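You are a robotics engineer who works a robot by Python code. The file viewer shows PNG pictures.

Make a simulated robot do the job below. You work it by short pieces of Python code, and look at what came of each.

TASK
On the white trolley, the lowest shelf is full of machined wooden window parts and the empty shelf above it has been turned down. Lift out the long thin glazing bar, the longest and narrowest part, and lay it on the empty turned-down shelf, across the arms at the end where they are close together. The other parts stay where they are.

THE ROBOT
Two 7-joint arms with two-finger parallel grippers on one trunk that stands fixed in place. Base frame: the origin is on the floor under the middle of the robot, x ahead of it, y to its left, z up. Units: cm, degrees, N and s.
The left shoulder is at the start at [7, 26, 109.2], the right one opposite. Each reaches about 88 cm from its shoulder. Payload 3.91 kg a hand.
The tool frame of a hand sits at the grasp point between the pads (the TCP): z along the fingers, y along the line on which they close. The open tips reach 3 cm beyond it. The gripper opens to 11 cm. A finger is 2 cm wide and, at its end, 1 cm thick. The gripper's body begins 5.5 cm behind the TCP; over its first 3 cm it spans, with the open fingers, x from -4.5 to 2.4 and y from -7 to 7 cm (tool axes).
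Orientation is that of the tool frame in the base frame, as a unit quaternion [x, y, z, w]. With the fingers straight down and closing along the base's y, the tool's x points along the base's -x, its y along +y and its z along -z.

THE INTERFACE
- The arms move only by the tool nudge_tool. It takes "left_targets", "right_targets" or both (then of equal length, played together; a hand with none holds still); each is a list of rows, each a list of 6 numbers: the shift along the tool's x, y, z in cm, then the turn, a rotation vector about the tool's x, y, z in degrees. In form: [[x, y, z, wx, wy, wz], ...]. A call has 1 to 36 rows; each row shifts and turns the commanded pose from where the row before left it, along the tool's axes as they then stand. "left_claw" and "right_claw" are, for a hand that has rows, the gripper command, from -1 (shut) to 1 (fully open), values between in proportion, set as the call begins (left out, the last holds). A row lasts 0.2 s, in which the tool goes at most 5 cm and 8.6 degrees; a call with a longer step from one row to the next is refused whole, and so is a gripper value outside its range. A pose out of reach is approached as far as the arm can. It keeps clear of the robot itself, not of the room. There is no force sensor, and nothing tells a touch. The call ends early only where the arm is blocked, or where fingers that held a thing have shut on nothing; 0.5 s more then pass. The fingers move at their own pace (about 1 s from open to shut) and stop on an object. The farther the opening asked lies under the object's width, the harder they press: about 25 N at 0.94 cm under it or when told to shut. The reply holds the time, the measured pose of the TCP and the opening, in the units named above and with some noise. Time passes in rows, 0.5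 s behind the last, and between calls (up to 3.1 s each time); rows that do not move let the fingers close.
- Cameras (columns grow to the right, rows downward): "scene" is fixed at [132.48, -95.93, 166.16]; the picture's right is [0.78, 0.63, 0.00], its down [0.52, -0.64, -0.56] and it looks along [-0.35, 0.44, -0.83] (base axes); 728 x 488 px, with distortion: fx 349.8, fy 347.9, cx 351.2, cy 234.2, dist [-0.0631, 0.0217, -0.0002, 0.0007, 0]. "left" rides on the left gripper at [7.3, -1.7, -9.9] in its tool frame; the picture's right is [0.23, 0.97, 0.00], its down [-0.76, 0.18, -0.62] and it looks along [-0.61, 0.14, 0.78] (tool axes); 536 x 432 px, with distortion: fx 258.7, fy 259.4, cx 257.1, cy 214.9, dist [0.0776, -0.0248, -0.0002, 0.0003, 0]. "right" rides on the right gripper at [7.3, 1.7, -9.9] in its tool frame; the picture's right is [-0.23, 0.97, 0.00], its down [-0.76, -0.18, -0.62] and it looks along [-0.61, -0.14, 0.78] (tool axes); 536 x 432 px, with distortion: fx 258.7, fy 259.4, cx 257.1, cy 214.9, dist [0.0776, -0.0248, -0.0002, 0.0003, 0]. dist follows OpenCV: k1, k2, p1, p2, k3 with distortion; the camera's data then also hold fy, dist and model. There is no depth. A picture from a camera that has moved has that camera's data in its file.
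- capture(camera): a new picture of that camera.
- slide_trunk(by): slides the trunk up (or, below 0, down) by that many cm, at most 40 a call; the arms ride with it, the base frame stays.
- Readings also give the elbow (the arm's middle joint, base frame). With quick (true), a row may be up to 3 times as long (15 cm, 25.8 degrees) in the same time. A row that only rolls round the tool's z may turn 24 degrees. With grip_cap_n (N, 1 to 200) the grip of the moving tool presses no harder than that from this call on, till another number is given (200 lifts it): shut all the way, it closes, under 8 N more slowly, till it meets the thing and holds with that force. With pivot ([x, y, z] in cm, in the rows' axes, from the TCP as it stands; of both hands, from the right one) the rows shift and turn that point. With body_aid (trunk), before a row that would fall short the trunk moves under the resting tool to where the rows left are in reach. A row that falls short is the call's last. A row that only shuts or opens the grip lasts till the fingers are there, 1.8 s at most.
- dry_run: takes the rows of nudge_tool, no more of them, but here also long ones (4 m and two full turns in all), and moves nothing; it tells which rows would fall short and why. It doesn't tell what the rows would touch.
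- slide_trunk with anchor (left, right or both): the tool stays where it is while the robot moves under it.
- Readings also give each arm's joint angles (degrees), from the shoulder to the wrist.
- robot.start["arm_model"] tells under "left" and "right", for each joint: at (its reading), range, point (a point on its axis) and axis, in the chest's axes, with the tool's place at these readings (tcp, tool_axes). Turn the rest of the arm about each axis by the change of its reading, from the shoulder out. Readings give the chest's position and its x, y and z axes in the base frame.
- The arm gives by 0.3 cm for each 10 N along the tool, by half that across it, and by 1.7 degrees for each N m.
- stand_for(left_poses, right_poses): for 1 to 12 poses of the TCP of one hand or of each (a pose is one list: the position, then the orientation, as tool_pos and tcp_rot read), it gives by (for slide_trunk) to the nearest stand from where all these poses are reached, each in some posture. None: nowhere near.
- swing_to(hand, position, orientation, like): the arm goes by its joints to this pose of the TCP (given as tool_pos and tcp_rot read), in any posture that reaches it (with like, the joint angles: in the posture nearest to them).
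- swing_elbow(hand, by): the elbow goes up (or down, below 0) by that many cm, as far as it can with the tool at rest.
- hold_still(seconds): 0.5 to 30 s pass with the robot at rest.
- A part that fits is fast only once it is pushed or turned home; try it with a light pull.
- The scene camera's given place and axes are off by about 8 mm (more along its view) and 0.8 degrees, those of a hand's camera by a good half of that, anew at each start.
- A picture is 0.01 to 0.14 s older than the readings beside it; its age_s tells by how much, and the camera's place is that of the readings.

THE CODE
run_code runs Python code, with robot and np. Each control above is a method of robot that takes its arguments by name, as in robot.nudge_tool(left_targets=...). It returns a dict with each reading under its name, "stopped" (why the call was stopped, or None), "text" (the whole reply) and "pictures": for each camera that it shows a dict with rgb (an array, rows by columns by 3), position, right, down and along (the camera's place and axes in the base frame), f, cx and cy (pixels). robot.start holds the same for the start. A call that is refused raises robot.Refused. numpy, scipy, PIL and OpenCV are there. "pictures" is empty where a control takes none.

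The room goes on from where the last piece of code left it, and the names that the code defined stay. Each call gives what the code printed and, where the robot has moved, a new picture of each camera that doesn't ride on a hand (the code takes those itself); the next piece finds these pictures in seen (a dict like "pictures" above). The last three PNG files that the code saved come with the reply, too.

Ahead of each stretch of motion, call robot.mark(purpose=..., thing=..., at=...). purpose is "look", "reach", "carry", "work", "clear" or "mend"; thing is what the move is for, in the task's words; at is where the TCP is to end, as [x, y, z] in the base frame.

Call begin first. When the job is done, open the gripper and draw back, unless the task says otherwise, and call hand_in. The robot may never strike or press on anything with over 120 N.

Request:
begin()

```text
The code runs in /workdir/runs/start0.
t: 0.0
left_tool_pos: [52.53, -5.25, 104.14]
left_tcp_rot: [0.0, 1.0, 0.001, -0.002]
left_gripper_width: 10.99
left_joint angles: [138.5, -15.8, -133.5, 76.6, -38.9, 57.3, -168.9]
left_elbow: [32.24, 13.56, 134.61]
right_tool_pos: [36.68, -43.64, 104.66]
right_tcp_rot: [0.001, 1.0, 0.001, 0.0]
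right_gripper_width: 11.0
right_joint angles: [-6.1, 138.0, 11.3, 125.0, -59.1, 38.3, 143.7]
right_elbow: [13.13, -50.86, 137.0]
trunk travel left (down, up): [-60.2, 33.8]
chest position: [-0.03, -0.05, 109.24]
chest axes: [[1.0, -0.0002, -0.0001], [0.0002, 1.0, 0.0002], [0.0001, -0.0002, 1.0]]
at 0 s; pictures: scene
```

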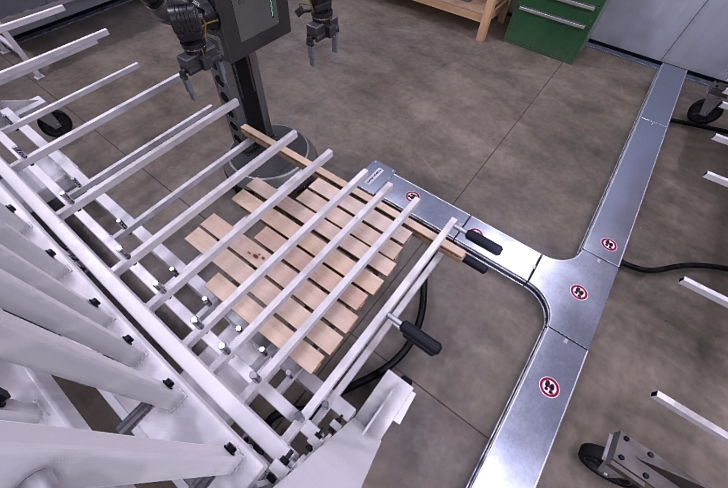

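```python
from PIL import Image
import cv2, json
print(robot.start.keys())
print(robot.start['arm_model'])
P={}
for c in ['scene','left','right']:
    r=robot.capture(camera=c)
    P[c]=r['pictures'][c]
    print({k:v for k,v in P[c].items() if k!='rgb'})
def save(p,name,s=2,box=None):
    im=Image.fromarray(p['rgb'] if isinstance(p,dict) else p)
    if box: im=im.crop(box)
    im=im.resize((int(im.width*s),int(im.height*s)),Image.BICUBIC)
    im.save(name)
save(P['scene'],'scene0.png',2.5)
save(P['left'],'left0.png');save(P['right'],'right0.png')
```

```text
dict_keys(['stopped', 'text', 't', 'left_tool_pos', 'left_tcp_rot', 'left_gripper_width', 'left_joint angles', 'left_elbow', 'right_tool_pos', 'right_tcp_rot', 'right_gripper_width', 'right_joint angles', 'right_elbow', 'trunk travel left (down, up)', 'chest position', 'chest axes', 'pictures', 'arm_model'])
{'left': {'at': [138.5, -15.84, -133.54, 76.64, -38.85, 57.26, -168.89], 'range': [[-66.0, 170.0], [-23.0, 147.0], [-147.0, 147.0], [2.0, 144.0], [-84.0, 84.0], [-115.0, 115.0], [-172.0, 172.0]], 'point': [[6.98, 18.81, 0.0], [6.98, 26.04, 0.0], [14.22, 22.95, 8.18], [32.3, 13.56, 25.4], [46.05, -3.98, 18.22], [52.45, -5.23, 14.03], [52.45, -5.23, 8.53]], 'axis': [[0.0, -1.0, 0.0002], [-0.749, 0.0002, 0.6625], [-0.6374, 0.2727, -0.7207], [0.6675, 0.6626, -0.3396], [-0.5312, 0.1042, -0.8408], [0.1925, 0.9813, -0.0001], [0.0006, -0.0001, 1.0]], 'slides': [False, False, False, False, False, False, False], 'tcp': [52.44, -5.23, -4.97], 'tool_axes': [[-1.0, -0.0001, 0.0006], [-0.0001, 1.0, 0.0001], [-0.0006, 0.0001, -1.0]]}, 'right': {'at': [-6.13, 138.01, 11.28, 124.96, -59.13, 38.33, 143.68], 'range': [[-66.0, 170.0], [-23.0, 147.0], [-147.0, 147.0], [2.0, 144.0], [-84.0, 84.0], [-115.0, 115.0], [-172.0, 172.0]],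 'point': [[6.98, -18.75, 0.01], [6.98, -25.99, 0.01], [7.88, -33.58, 8.41], [13.05, -50.85, 28.06], [32.77, -40.63, 20.64], [36.64, -43.48, 14.56], [36.64, -43.48, 9.06]], 'axis': [[0.0, -1.0, 0.0002], [-0.9943, 0.0, 0.1067], [0.0793, -0.6688, 0.7392], [-0.1245, 0.7291, 0.673], [0.6316, -0.4649, 0.6204], [0.5929, 0.8053, -0.0002], [0.0002, -0.0004, -1.0]], 'slides': [False, False, False, False, False, False, False], 'tcp': [36.64, -43.49, -4.44], 'tool_axes': [[-1.0, 0.0007, -0.0002], [0.0007, 1.0, -0.0004], [0.0002, -0.0004, -1.0]]}}
{'position': array([132.48, -95.93, 166.16]), 'right': array([0.7795, 0.6265, 0.    ]), 'down': array([ 0.5175, -0.6439, -0.5635]), 'along': array([-0.353 ,  0.4392, -0.8261]), 'f': 349.8, 'cx': 351.2, 'cy': 234.2, 'fy': 347.9, 'dist': array([-0.0631,  0.0217, -0.0002,  0.0007,  0.    ]), 'model': 'radial', 'age_s': 0.039}
{'position': array([ 45.17,  -6.98, 113.93]), 'right': array([-0.2274,  0.9738,  0.0012]), 'down': array([0.7607, 0.1768, 0.6246]), 'along': array([ 0.608 ,  0.143 , -0.7809]), 'f': 258.7, 'cx': 257.1, 'cy': 214.9, 'fy': 259.4, 'dist': array([ 0.0776, -0.0248, -0.0002,  0.0003,  0.    ]), 'model': 'radial', 'age_s': 0.017}
{'position': array([ 29.33, -41.83, 114.64]), 'right': array([ 0.2293,  0.9733, -0.0022]), 'down': array([ 0.7615, -0.1779,  0.6233]), 'along': array([ 0.6063, -0.1446, -0.782 ]), 'f': 258.7, 'cx': 257.1, 'cy': 214.9, 'fy': 259.4, 'dist': array([ 0.0776, -0.0248, -0.0002,  0.0003,  0.    ]), 'model': 'radial', 'age_s': 0.025}
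at 0 s; pictures: scene0.png, left0.png, right0.png
```

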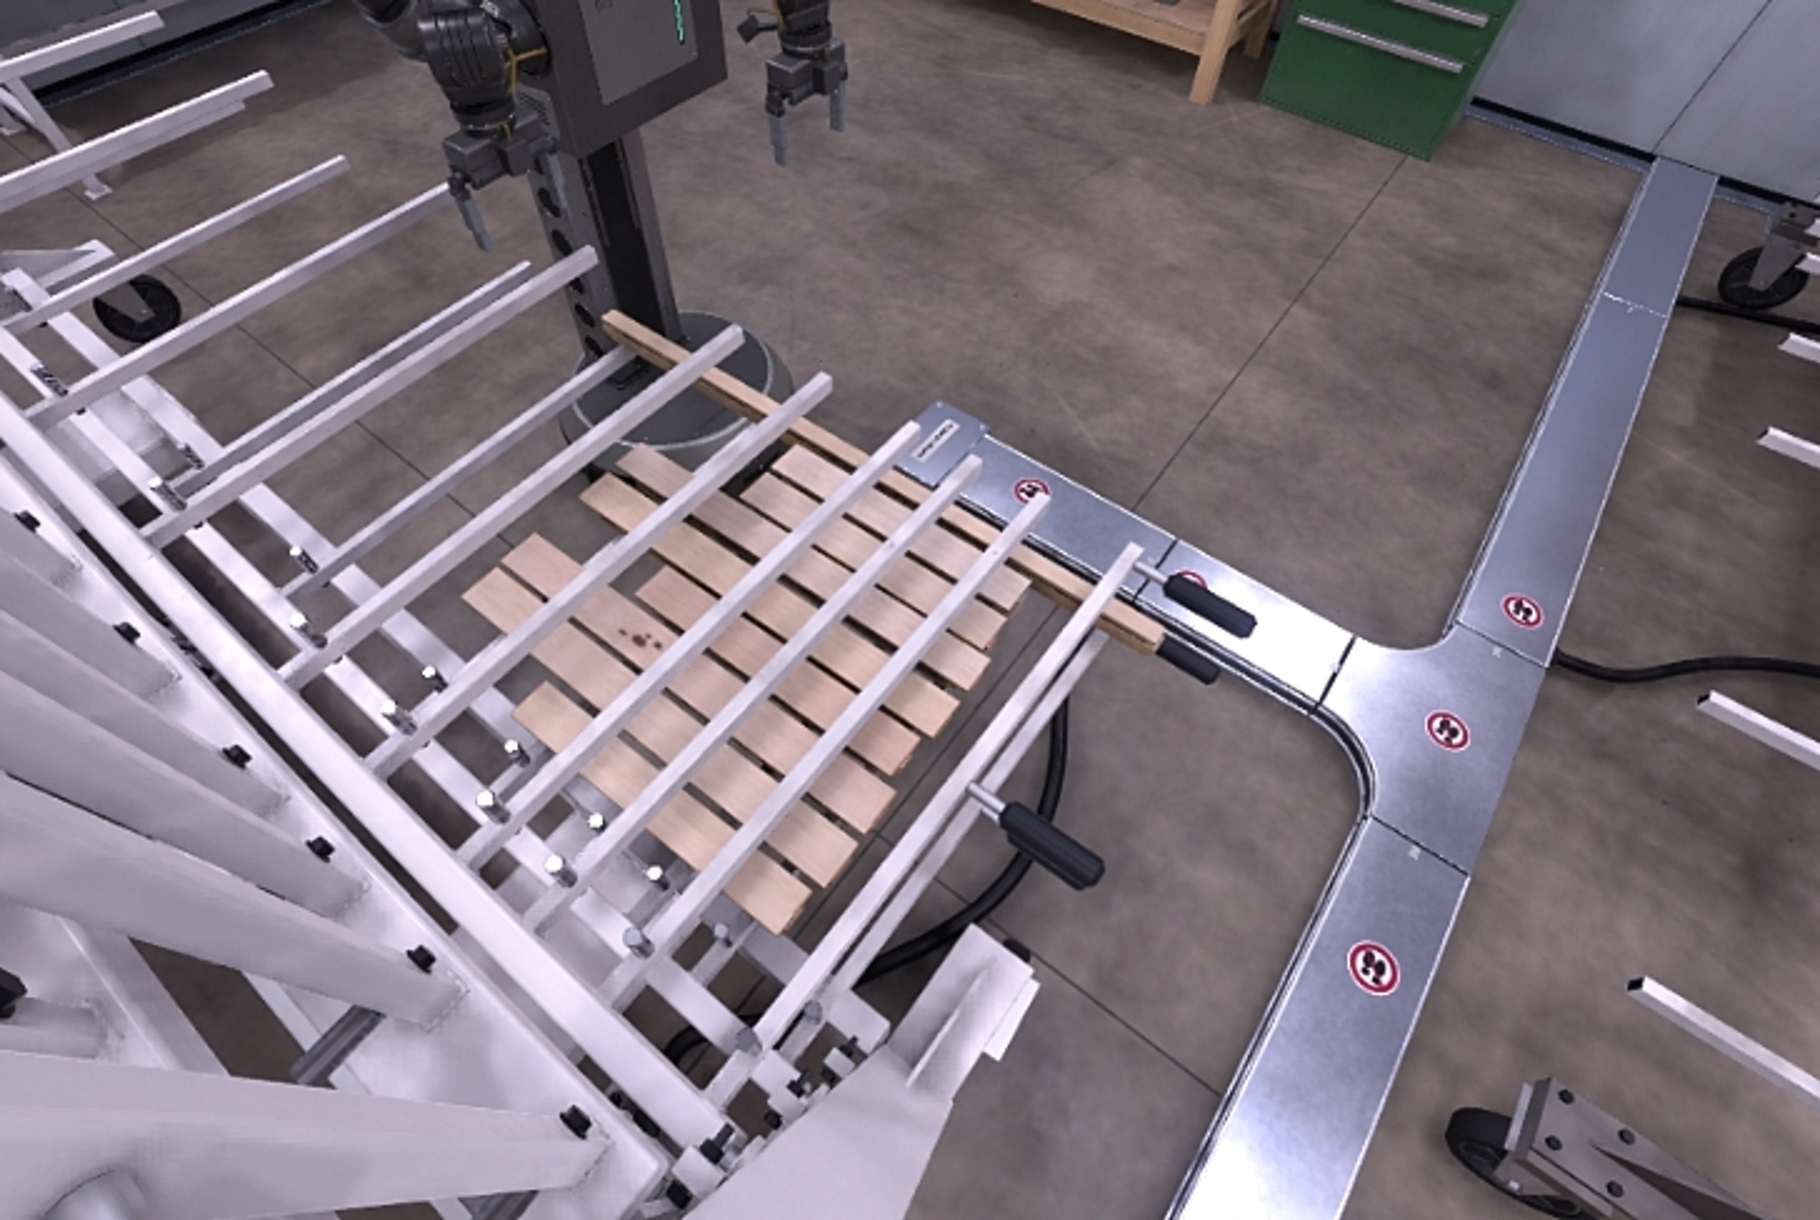

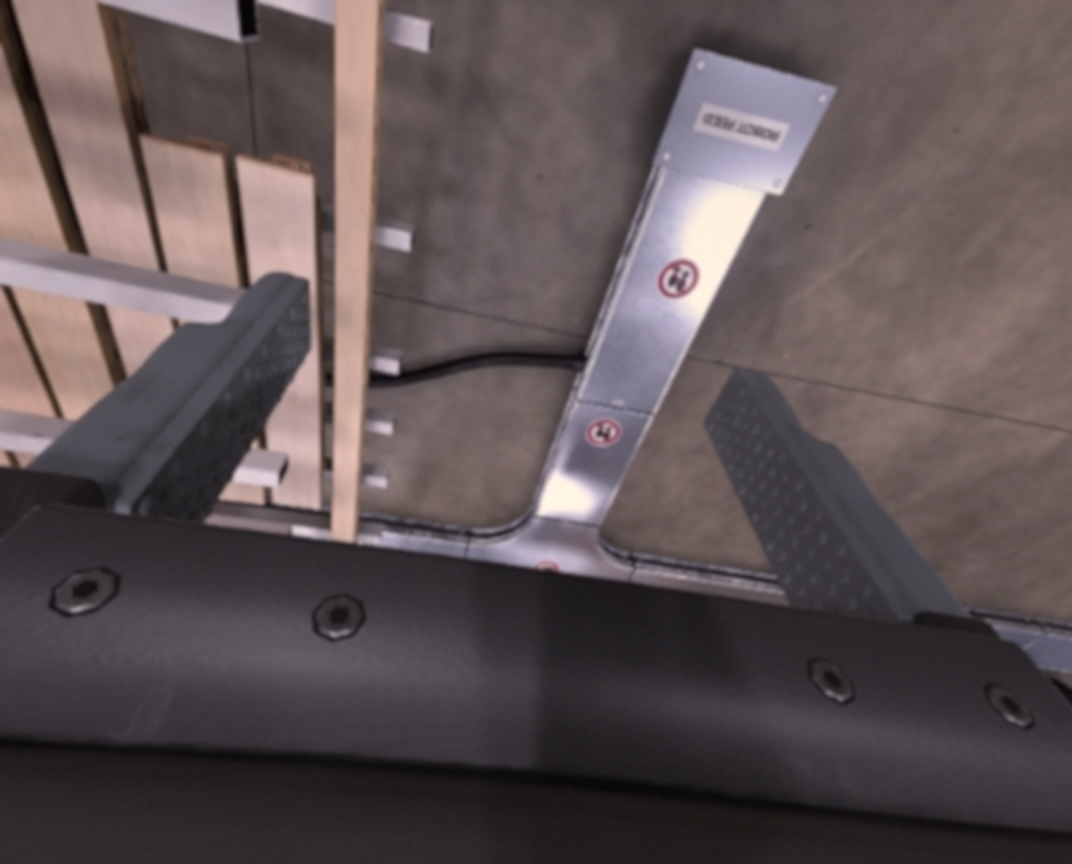

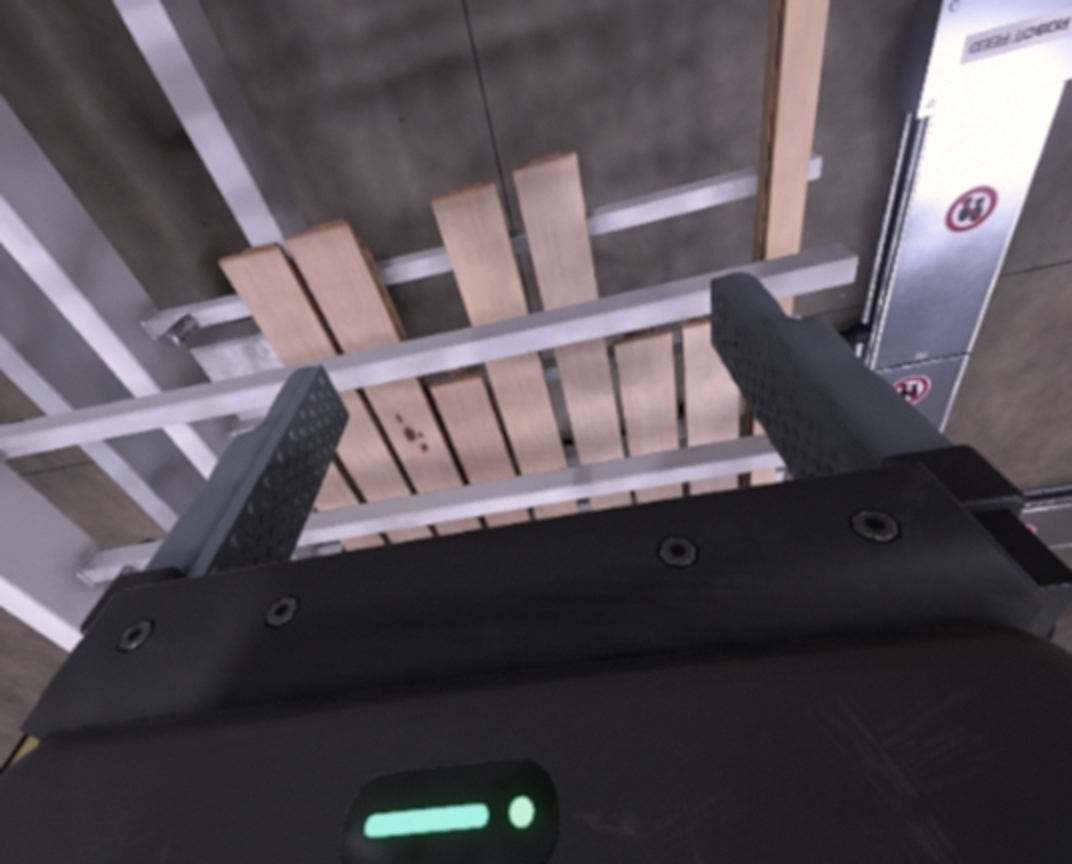

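```python
def K(p): return np.array([[p['f'],0,p['cx']],[0,p['fy'],p['cy']],[0,0,1.]])
def Rm(p): return np.array([p['right'],p['down'],p['along']])
def ray(p,uv):
    n=cv2.undistortPointsIter(np.array([[uv]],float),K(p),np.array(p['dist'],float),None,None,(3,100,1e-9))[0,0]
    d=Rm(p).T@np.array([n[0],n[1],1.]); return np.array(p['position'],float),d/np.linalg.norm(d)
def proj(p,X):
    X=np.atleast_2d(np.array(X,float)); c=(X-p['position'])@Rm(p).T
    return cv2.projectPoints(c,np.zeros(3),np.zeros(3),K(p),np.array(p['dist'],float))[0][:,0]
def atz(p,uv,z):
    o,d=ray(p,uv); return o+d*(z-o[2])/d[2]
def tri(*obs):
    A=np.zeros((3,3));b=np.zeros(3);rs=[]
    for p,uv in obs:
        o,d=ray(p,uv);M=np.eye(3)-np.outer(d,d);A+=M;b+=M@o;rs.append((o,M))
    X=np.linalg.solve(A,b); return X.round(2),[round(float(np.linalg.norm(M@(X-o))),2) for o,M in rs]
from PIL import ImageDraw
def crop(p,name,box,s=6,step=10,pts=None):
    im=Image.fromarray(p['rgb']).crop(box); im=im.resize((im.width*s,im.height*s),Image.BICUBIC)
    d=ImageDraw.Draw(im)
    for u in range((box[0]//step+1)*step,box[2],step):
        x=(u-box[0]+.5)*s; d.line([(x,0),(x,8)],fill='yellow'); d.text((x-8,10),str(u),fill='yellow')
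    for v in range((box[1]//step+1)*step,box[3],step):
        y=(v-box[1]+.5)*s; d.line([(0,y),(8,y)],fill='yellow'); d.text((10,y-5),str(v),fill='yellow')
    for u in range((box[0]//step+1)*step,box[2],step):
      for v in range((box[1]//step+1)*step,box[3],step):
        x=(u-box[0]+.5)*s;y=(v-box[1]+.5)*s; d.point([(x,y),(x+1,y),(x,y+1),(x+1,y+1)],fill='cyan')
    if pts is not None:
      for u,v in pts:
        x=(u-box[0]+.5)*s;y=(v-box[1]+.5)*s; d.ellipse([x-3,y-3,x+3,y+3],outline='red')
    im.save(name)
crop(P['scene'],'a.png',(210,80,370,210),8)
crop(P['scene'],'b.png',(350,160,510,290),8)
crop(P['left'],'c.png',(80,0,240,290),4)
```

```text
at 0 s; pictures: a.png, b.png, c.png
```

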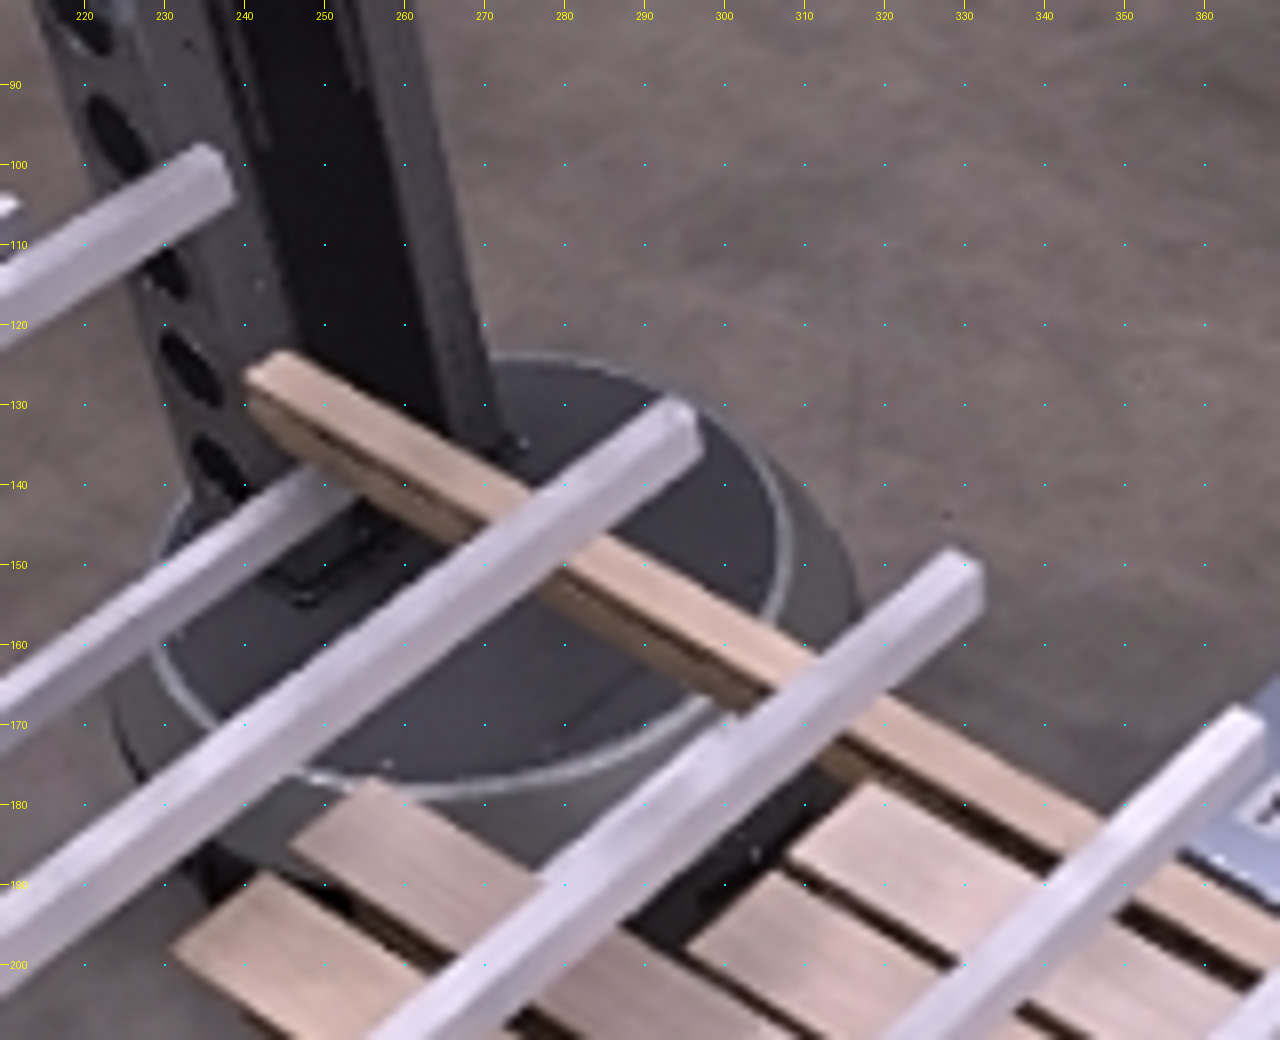

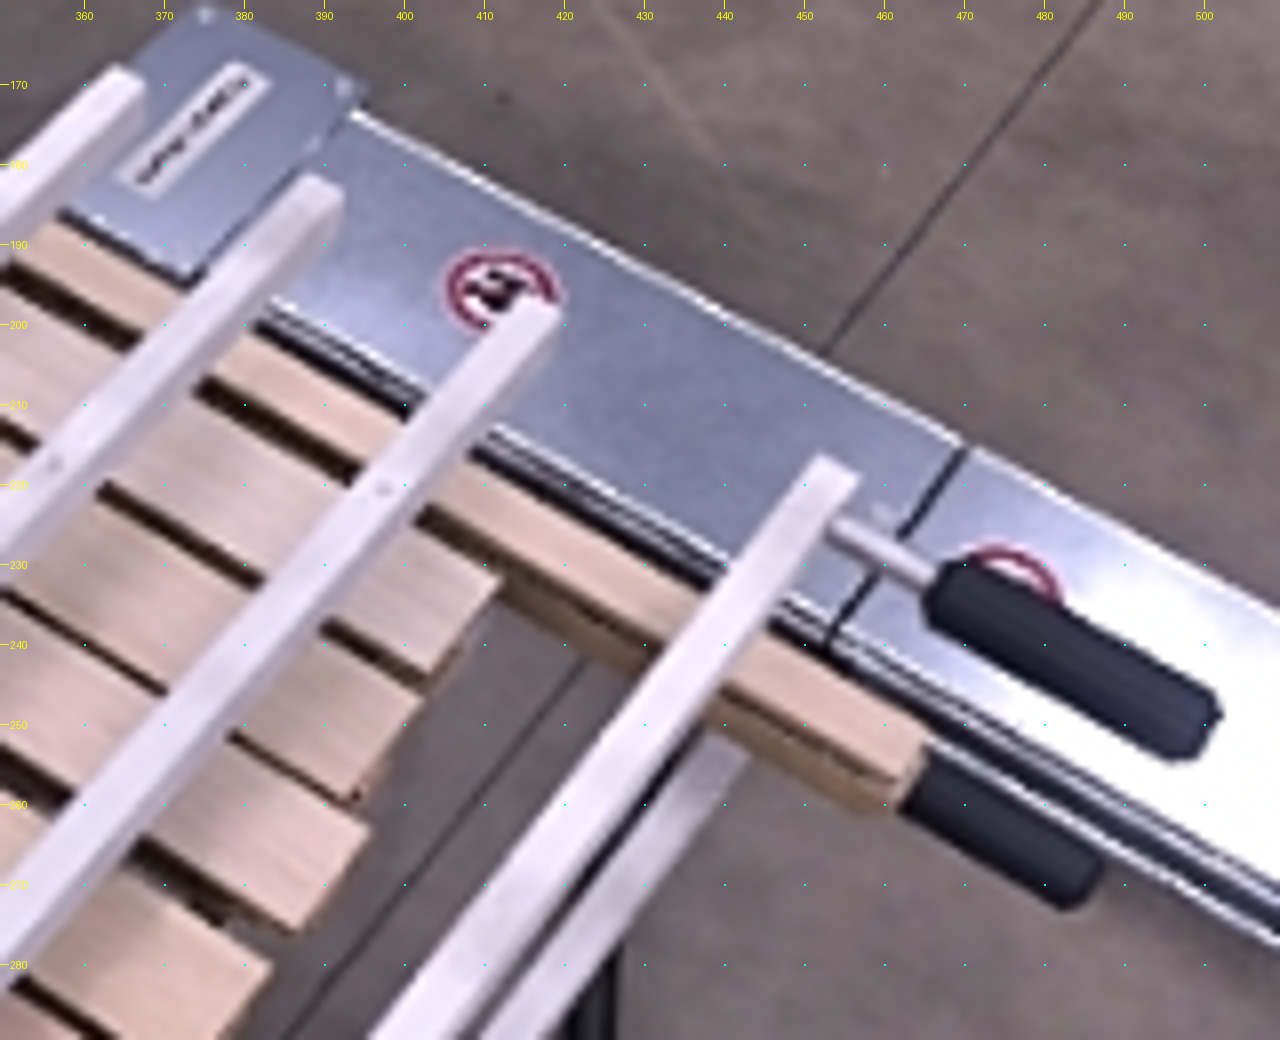

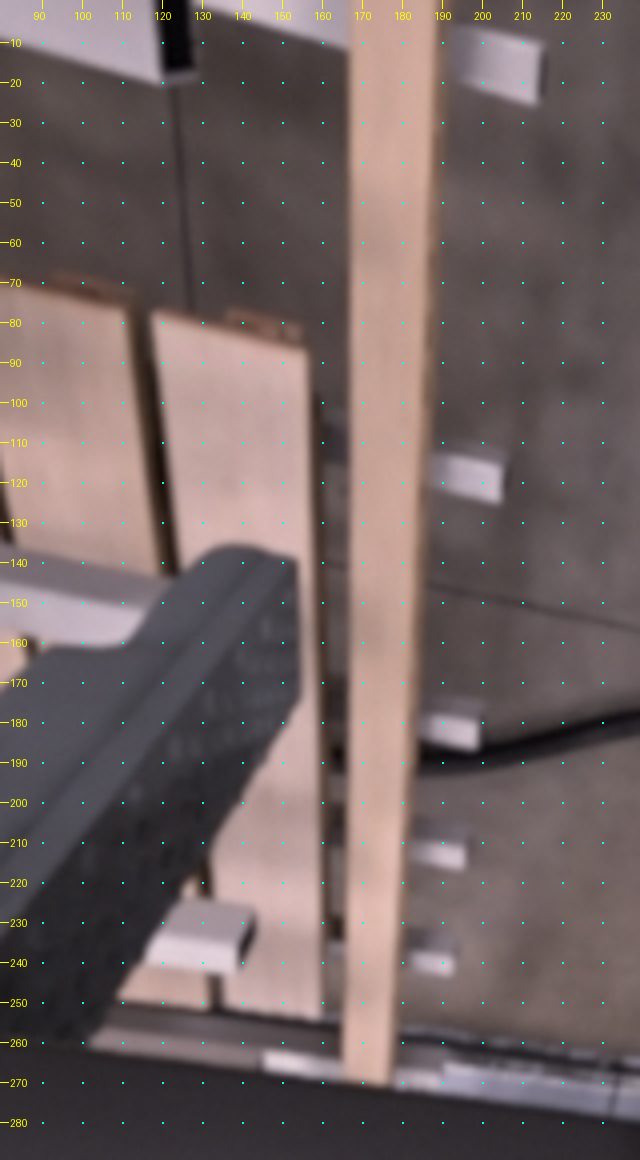

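```python
crop(P['right'],'a.png',(290,0,536,260),5)
crop(P['right'],'b.png',(50,50,310,300),5)
crop(P['scene'],'c.png',(100,160,320,380),6)
```

```text
at 0 s; pictures: a.png, b.png, c.png
```

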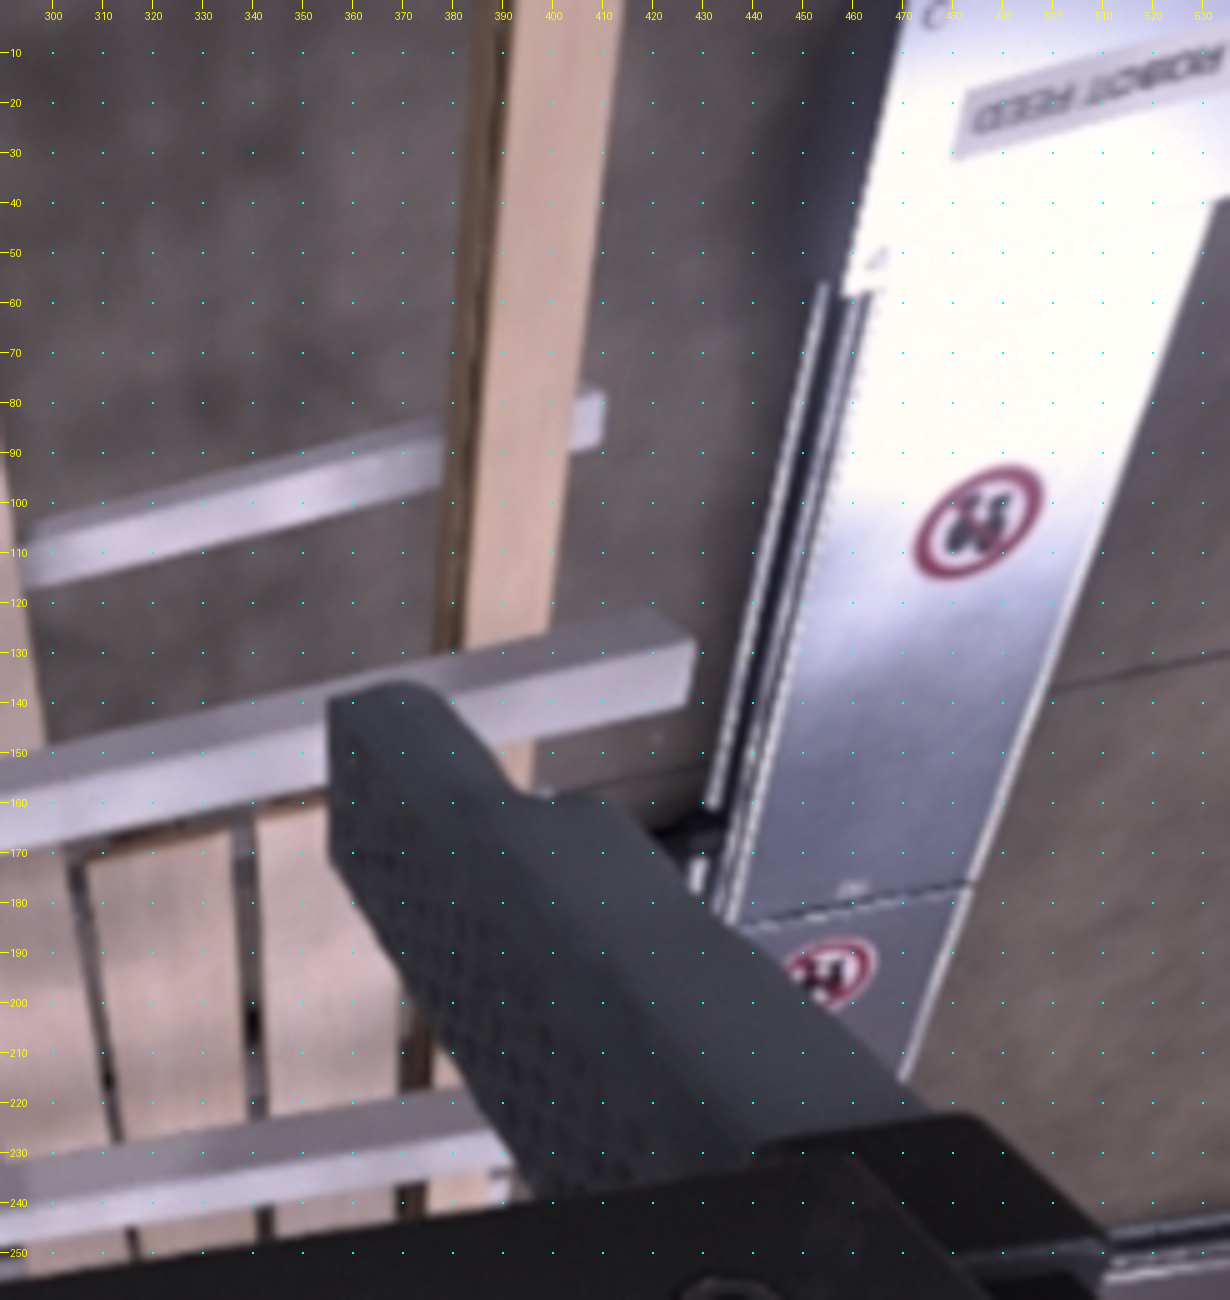

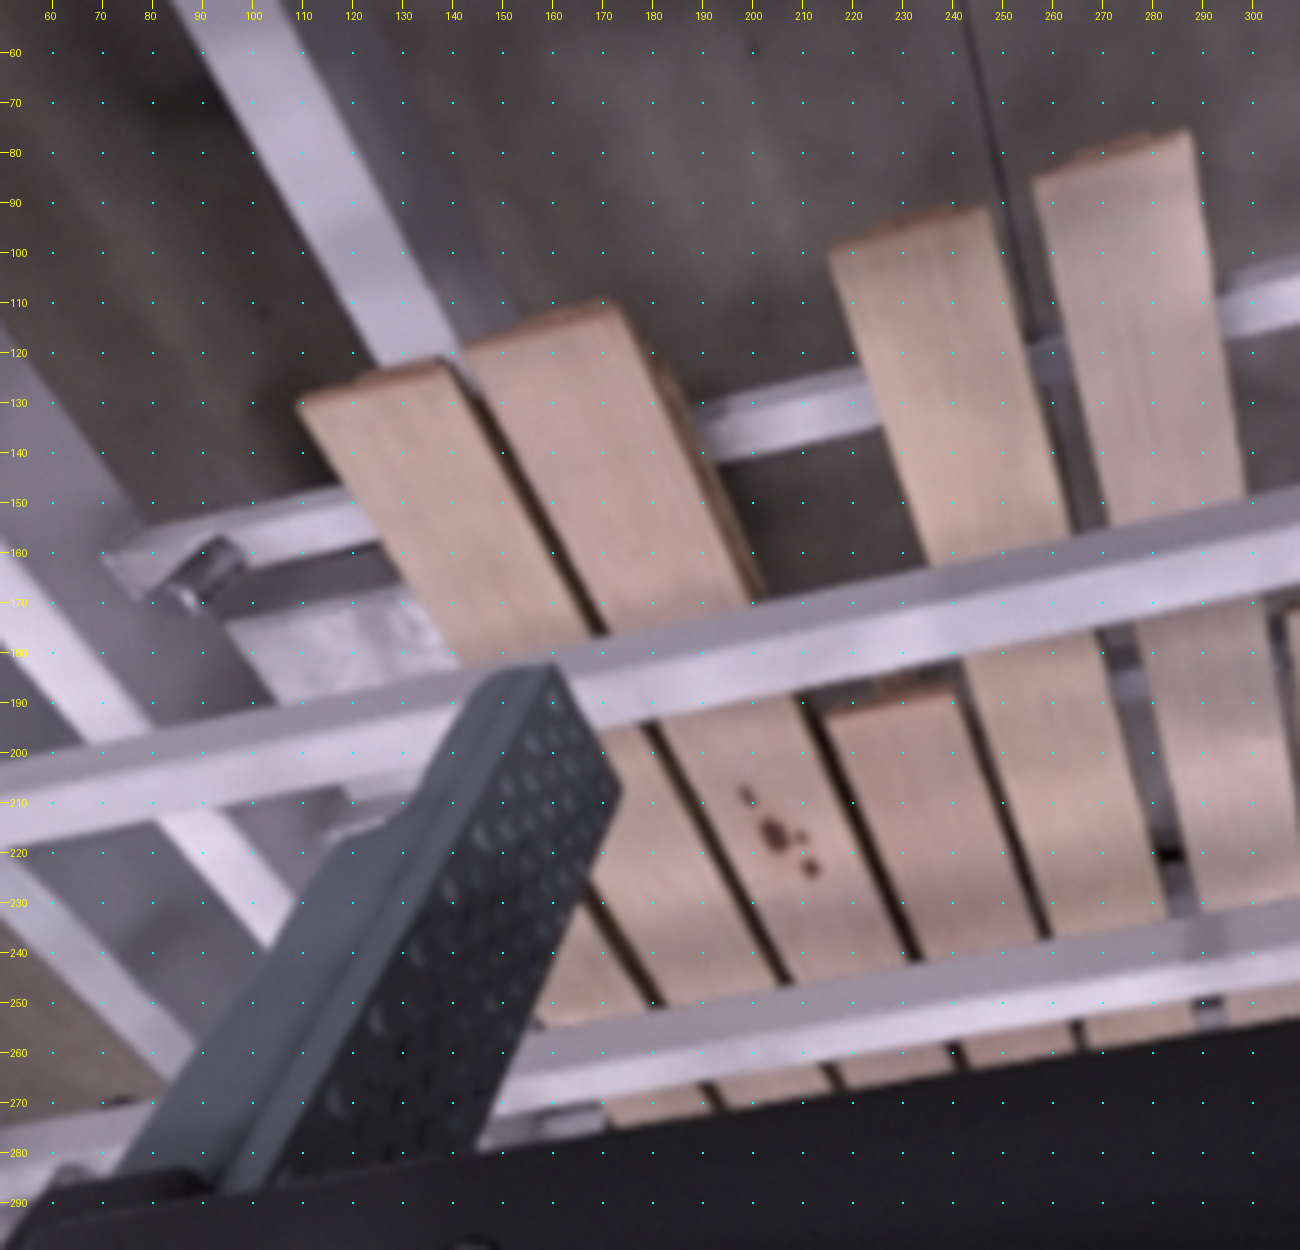

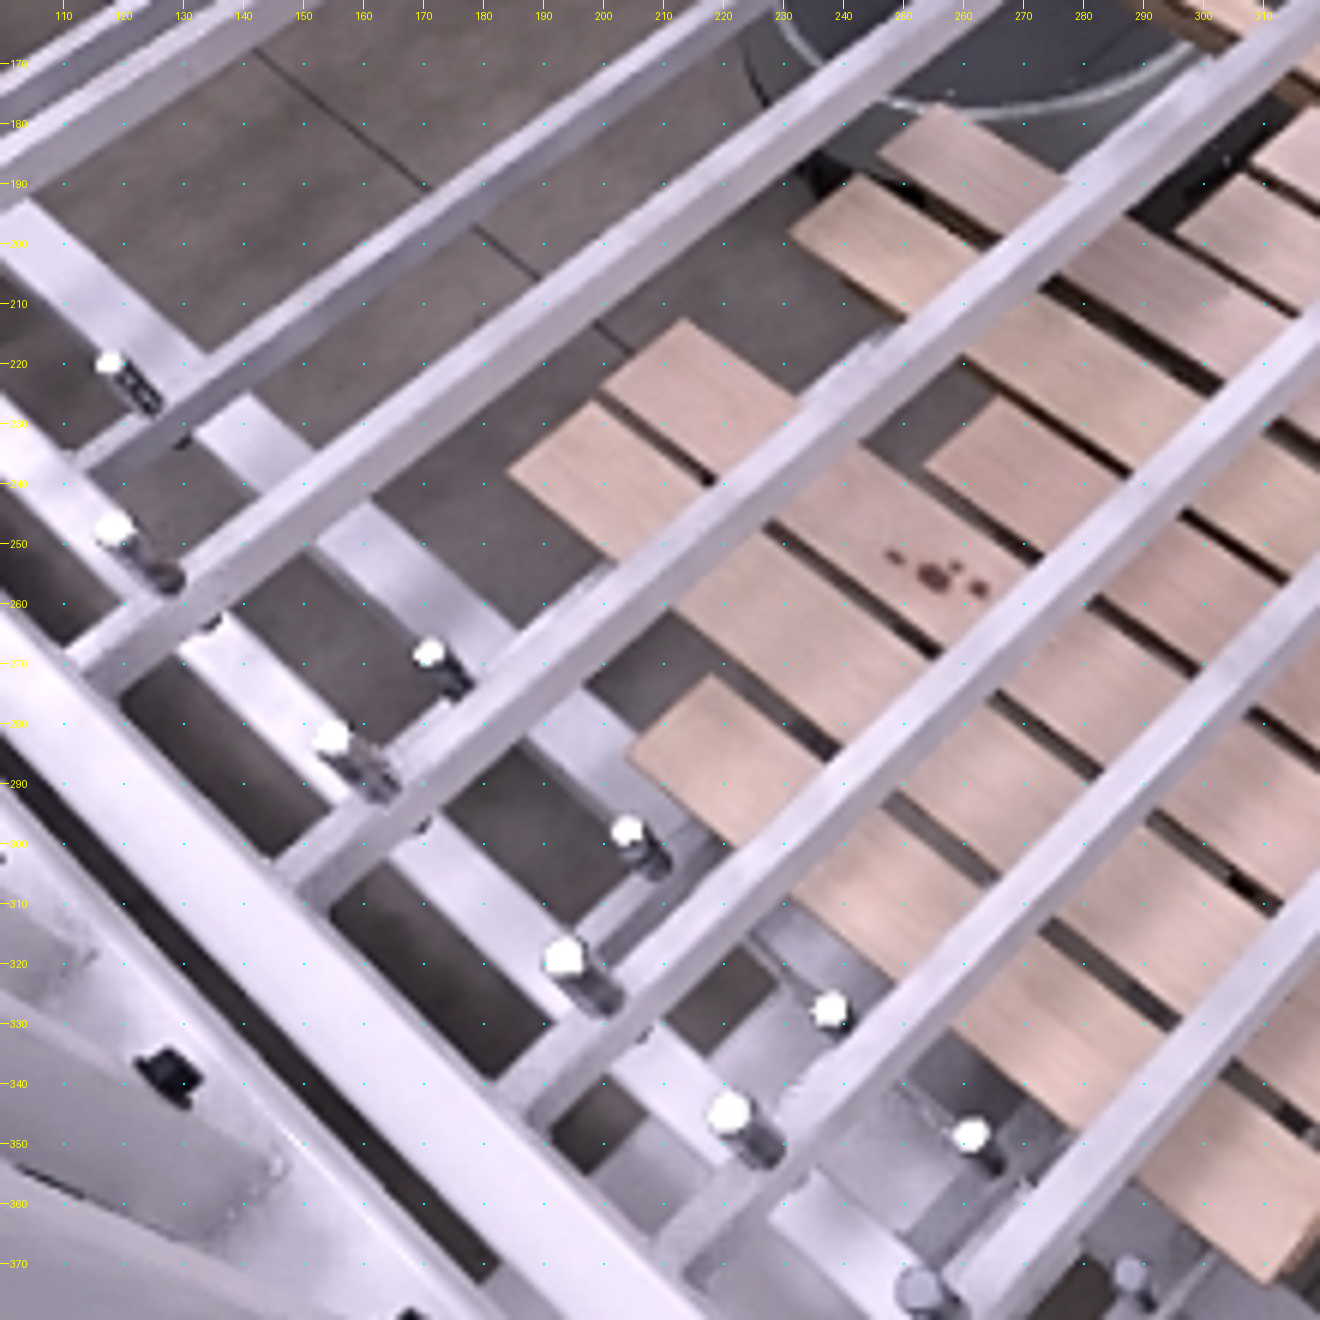

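```python
S,L,R_=P['scene'],P['left'],P['right']
M={'k1':dict(S=(255,255.5),R=(204.3,216.5)),'k2':dict(S=(262.5,257.5),R=(211.5,223.2)),'k3':dict(S=(248.5,252.2),R=(198.5,208.3)),
'b1':dict(S=(184,237.5),R=(109,131.5)),'b2':dict(S=(198.5,226),R=(137.5,123.5)),'b3':dict(S=(199.5,223.7),R=(143,121)),'b4':dict(S=(213.5,212.3),R=(172.5,111.5)),
'b5':dict(S=(231,198),R=(215.3,101.5)),'b6':dict(S=(242.5,188.3),R=(247,92)),'b7':dict(S=(245.7,185),R=(256,86)),'b8':dict(S=(256.3,176.5),R=(287.5,76.5)),
'b9':dict(S=(253.3,237),R=(214.5,194)),'b10':dict(S=(266,225.3),R=(239.5,188.5)),
'c1':dict(S=(295.3,198),R=(306.7,172.5),L=(69.5,68)),'c2':dict(S=(306.5,188.3),R=(335.5,166.5),L=(111,77.5)),'c3':dict(S=(308,186.3),R=(340.5,164),L=(117.3,77.5)),'c4':dict(S=(318.3,177),L=(156,87.5)),
'c5':dict(S=(412,232),L=(159.5,253.5)),'c6':dict(S=(403,244),L=(135.3,251)),
's1':dict(S=(412,196),L=(339,139),R=(485,104)),'s2':dict(R=(454.5,194.5),L=(301.5,216)),
'l1':dict(S=(368,184.3),L=(347,65),R=(479.5,31.5)),'l2':dict(S=(364,181.7),L=(351,51),R=(483,17.5)),'l3':dict(S=(379.3,167),L=(394,61.5)),'l4':dict(S=(383.3,169.5),L=(390,75.5)),
'lowtip':dict(R=(409.5,88),L=(213.5,25.3)),'lowtipb':dict(R=(410.3,78),L=(214.5,10.5)),
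'uptip':dict(R=(426.5,140),L=(119,20),S=(332.3,150.3)),
}
C={'S':S,'L':L,'R':R_}
for k,v in M.items(): print(k,tri(*[(C[c],uv) for c,uv in v.items()]))
```

```text
k1 (array([ 67.64, -66.95,  60.95]), [1.52, 1.52])
k2 (array([ 70.27, -65.84,  60.97]), [1.51, 1.51])
k3 (array([ 64.8 , -67.48,  60.87]), [1.52, 1.52])
b1 (array([ 41.84, -78.38,  60.72]), [1.68, 1.68])
b2 (array([ 41.61, -71.71,  60.69]), [1.6, 1.6])
b3 (array([ 41.25, -70.6 ,  60.74]), [1.87, 1.87])
b4 (array([ 40.85, -63.78,  60.77]), [1.74, 1.74])
b5 (array([ 40.81, -54.79,  61.28]), [1.81, 1.81])
b6 (array([ 40.52, -48.44,  61.52]), [1.89, 1.89])
b7 (array([ 39.99, -46.47,  61.43]), [1.78, 1.78])
b8 (array([ 39.82, -40.58,  61.65]), [1.77, 1.77])
b9 (array([ 61.34, -61.94,  61.06]), [1.57, 1.57])
b10 (array([ 61.07, -55.39,  61.23]), [1.55, 1.55])
c1 (array([ 60.93, -38.26,  60.69]), [2.43, 0.82, 1.71])
c2 (array([ 60.77, -31.62,  60.7 ]), [2.46, 0.8, 1.77])
c3 (array([ 60.46, -30.49,  60.71]), [2.4, 0.75, 1.75])
c4 (array([ 60.07, -24.11,  60.26]), [2.19, 2.19])
c5 (array([105.09, -23.23,  60.96]), [2.0, 2.0])
c6 (array([105.55, -29.83,  60.99]), [1.96, 1.96])
s1 (array([77.71, 32.54, 11.34]), [2.66, 2.74, 0.36])
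s2 (array([127.44,  37.93,   1.52]), [0.35, 0.35])
l1 (array([53.1 , 23.55, 12.19]), [3.3, 3.13, 0.39])
l2 (array([49.58, 23.67, 11.74]), [2.91, 2.6, 0.47])
l3 (array([49.14, 39.05, 11.84]), [2.48, 2.48])
l4 (array([52.75, 39.07, 12.49]), [3.12, 3.12])
lowtip (array([ 50.54, -13.95,  53.76]), [0.09, 0.09])
lowtipb (array([ 48.52, -14.04,  53.79]), [0.17, 0.17])
uptip (array([ 54.83, -19.53,  70.6 ]), [1.83, 5.46, 5.29])
at 0 s; pictures: none, as the robot has not moved
```

```python
from scipy.spatial.transform import Rotation as Ro
st=robot.start
def fing(st,h):
    p=np.array(st[h+'_tool_pos']);R=Ro.from_quat(st[h+'_tcp_rot']).as_matrix();w=st[h+'_gripper_width']/2
    return np.array([p+R@np.array([x,s*(w+t),3]) for s in(-1,1) for t in(0,1) for x in(-1,1)])
crop(S,'a.png',(290,10,360,80),14,5,pts=proj(S,fing(st,'left')))
crop(S,'b.png',(165,40,235,110),14,5,pts=proj(S,fing(st,'right')))
crop(L,'c.png',(0,0,536,320),3,20,pts=proj(L,fing(st,'left')))
print(fing(st,'left').round(1),proj(S,fing(st,'left')).round(1));print(fing(st,'right').round(1),proj(S,fing(st,'right')).round(1));print(proj(L,fing(st,'left')).round(1));print(proj(R_,fing(st,'right')).round(1))
```

```text
[[ 53.5 -10.7 101.1]
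 [ 51.5 -10.7 101.1]
 [ 53.5 -11.7 101.1]
 [ 51.5 -11.7 101.1]
 [ 53.5   0.3 101.1]
 [ 51.5   0.3 101.2]
 [ 53.5   1.3 101.1]
 [ 51.5   1.3 101.2]] [[327.6  64. ]
 [323.2  62.1]
 [325.7  65.2]
 [321.3  63.3]
 [347.7  51.3]
 [343.4  49.5]
 [349.4  50.2]
 [345.1  48.4]]
[[ 37.7 -49.1 101.6]
 [ 35.7 -49.1 101.6]
 [ 37.7 -50.1 101.6]
 [ 35.7 -50.1 101.6]
 [ 37.7 -38.1 101.7]
 [ 35.7 -38.1 101.7]
 [ 37.7 -37.1 101.7]
 [ 35.7 -37.1 101.7]] [[208.7  97.9]
 [204.8  95.6]
 [206.1  99.4]
 [202.2  97.1]
 [235.8  82. ]
 [231.9  79.9]
 [238.2  80.6]
 [234.2  78.6]]
[[156.7 173.1]
 [156.  139.1]
 [137.5 169.3]
 [134.9 134.3]
 [340.2 209.1]
 [355.4 181.9]
 [355.4 212. ]
 [371.8 185.2]]
[[174.3 207.7]
 [159.4 180.6]
 [159.3 210.5]
 [143.2 183.8]
 [356.  172.4]
 [356.5 138.5]
 [375.1 168.6]
 [377.4 133.9]]
at 0 s; pictures: a.png, b.png, c.png
```

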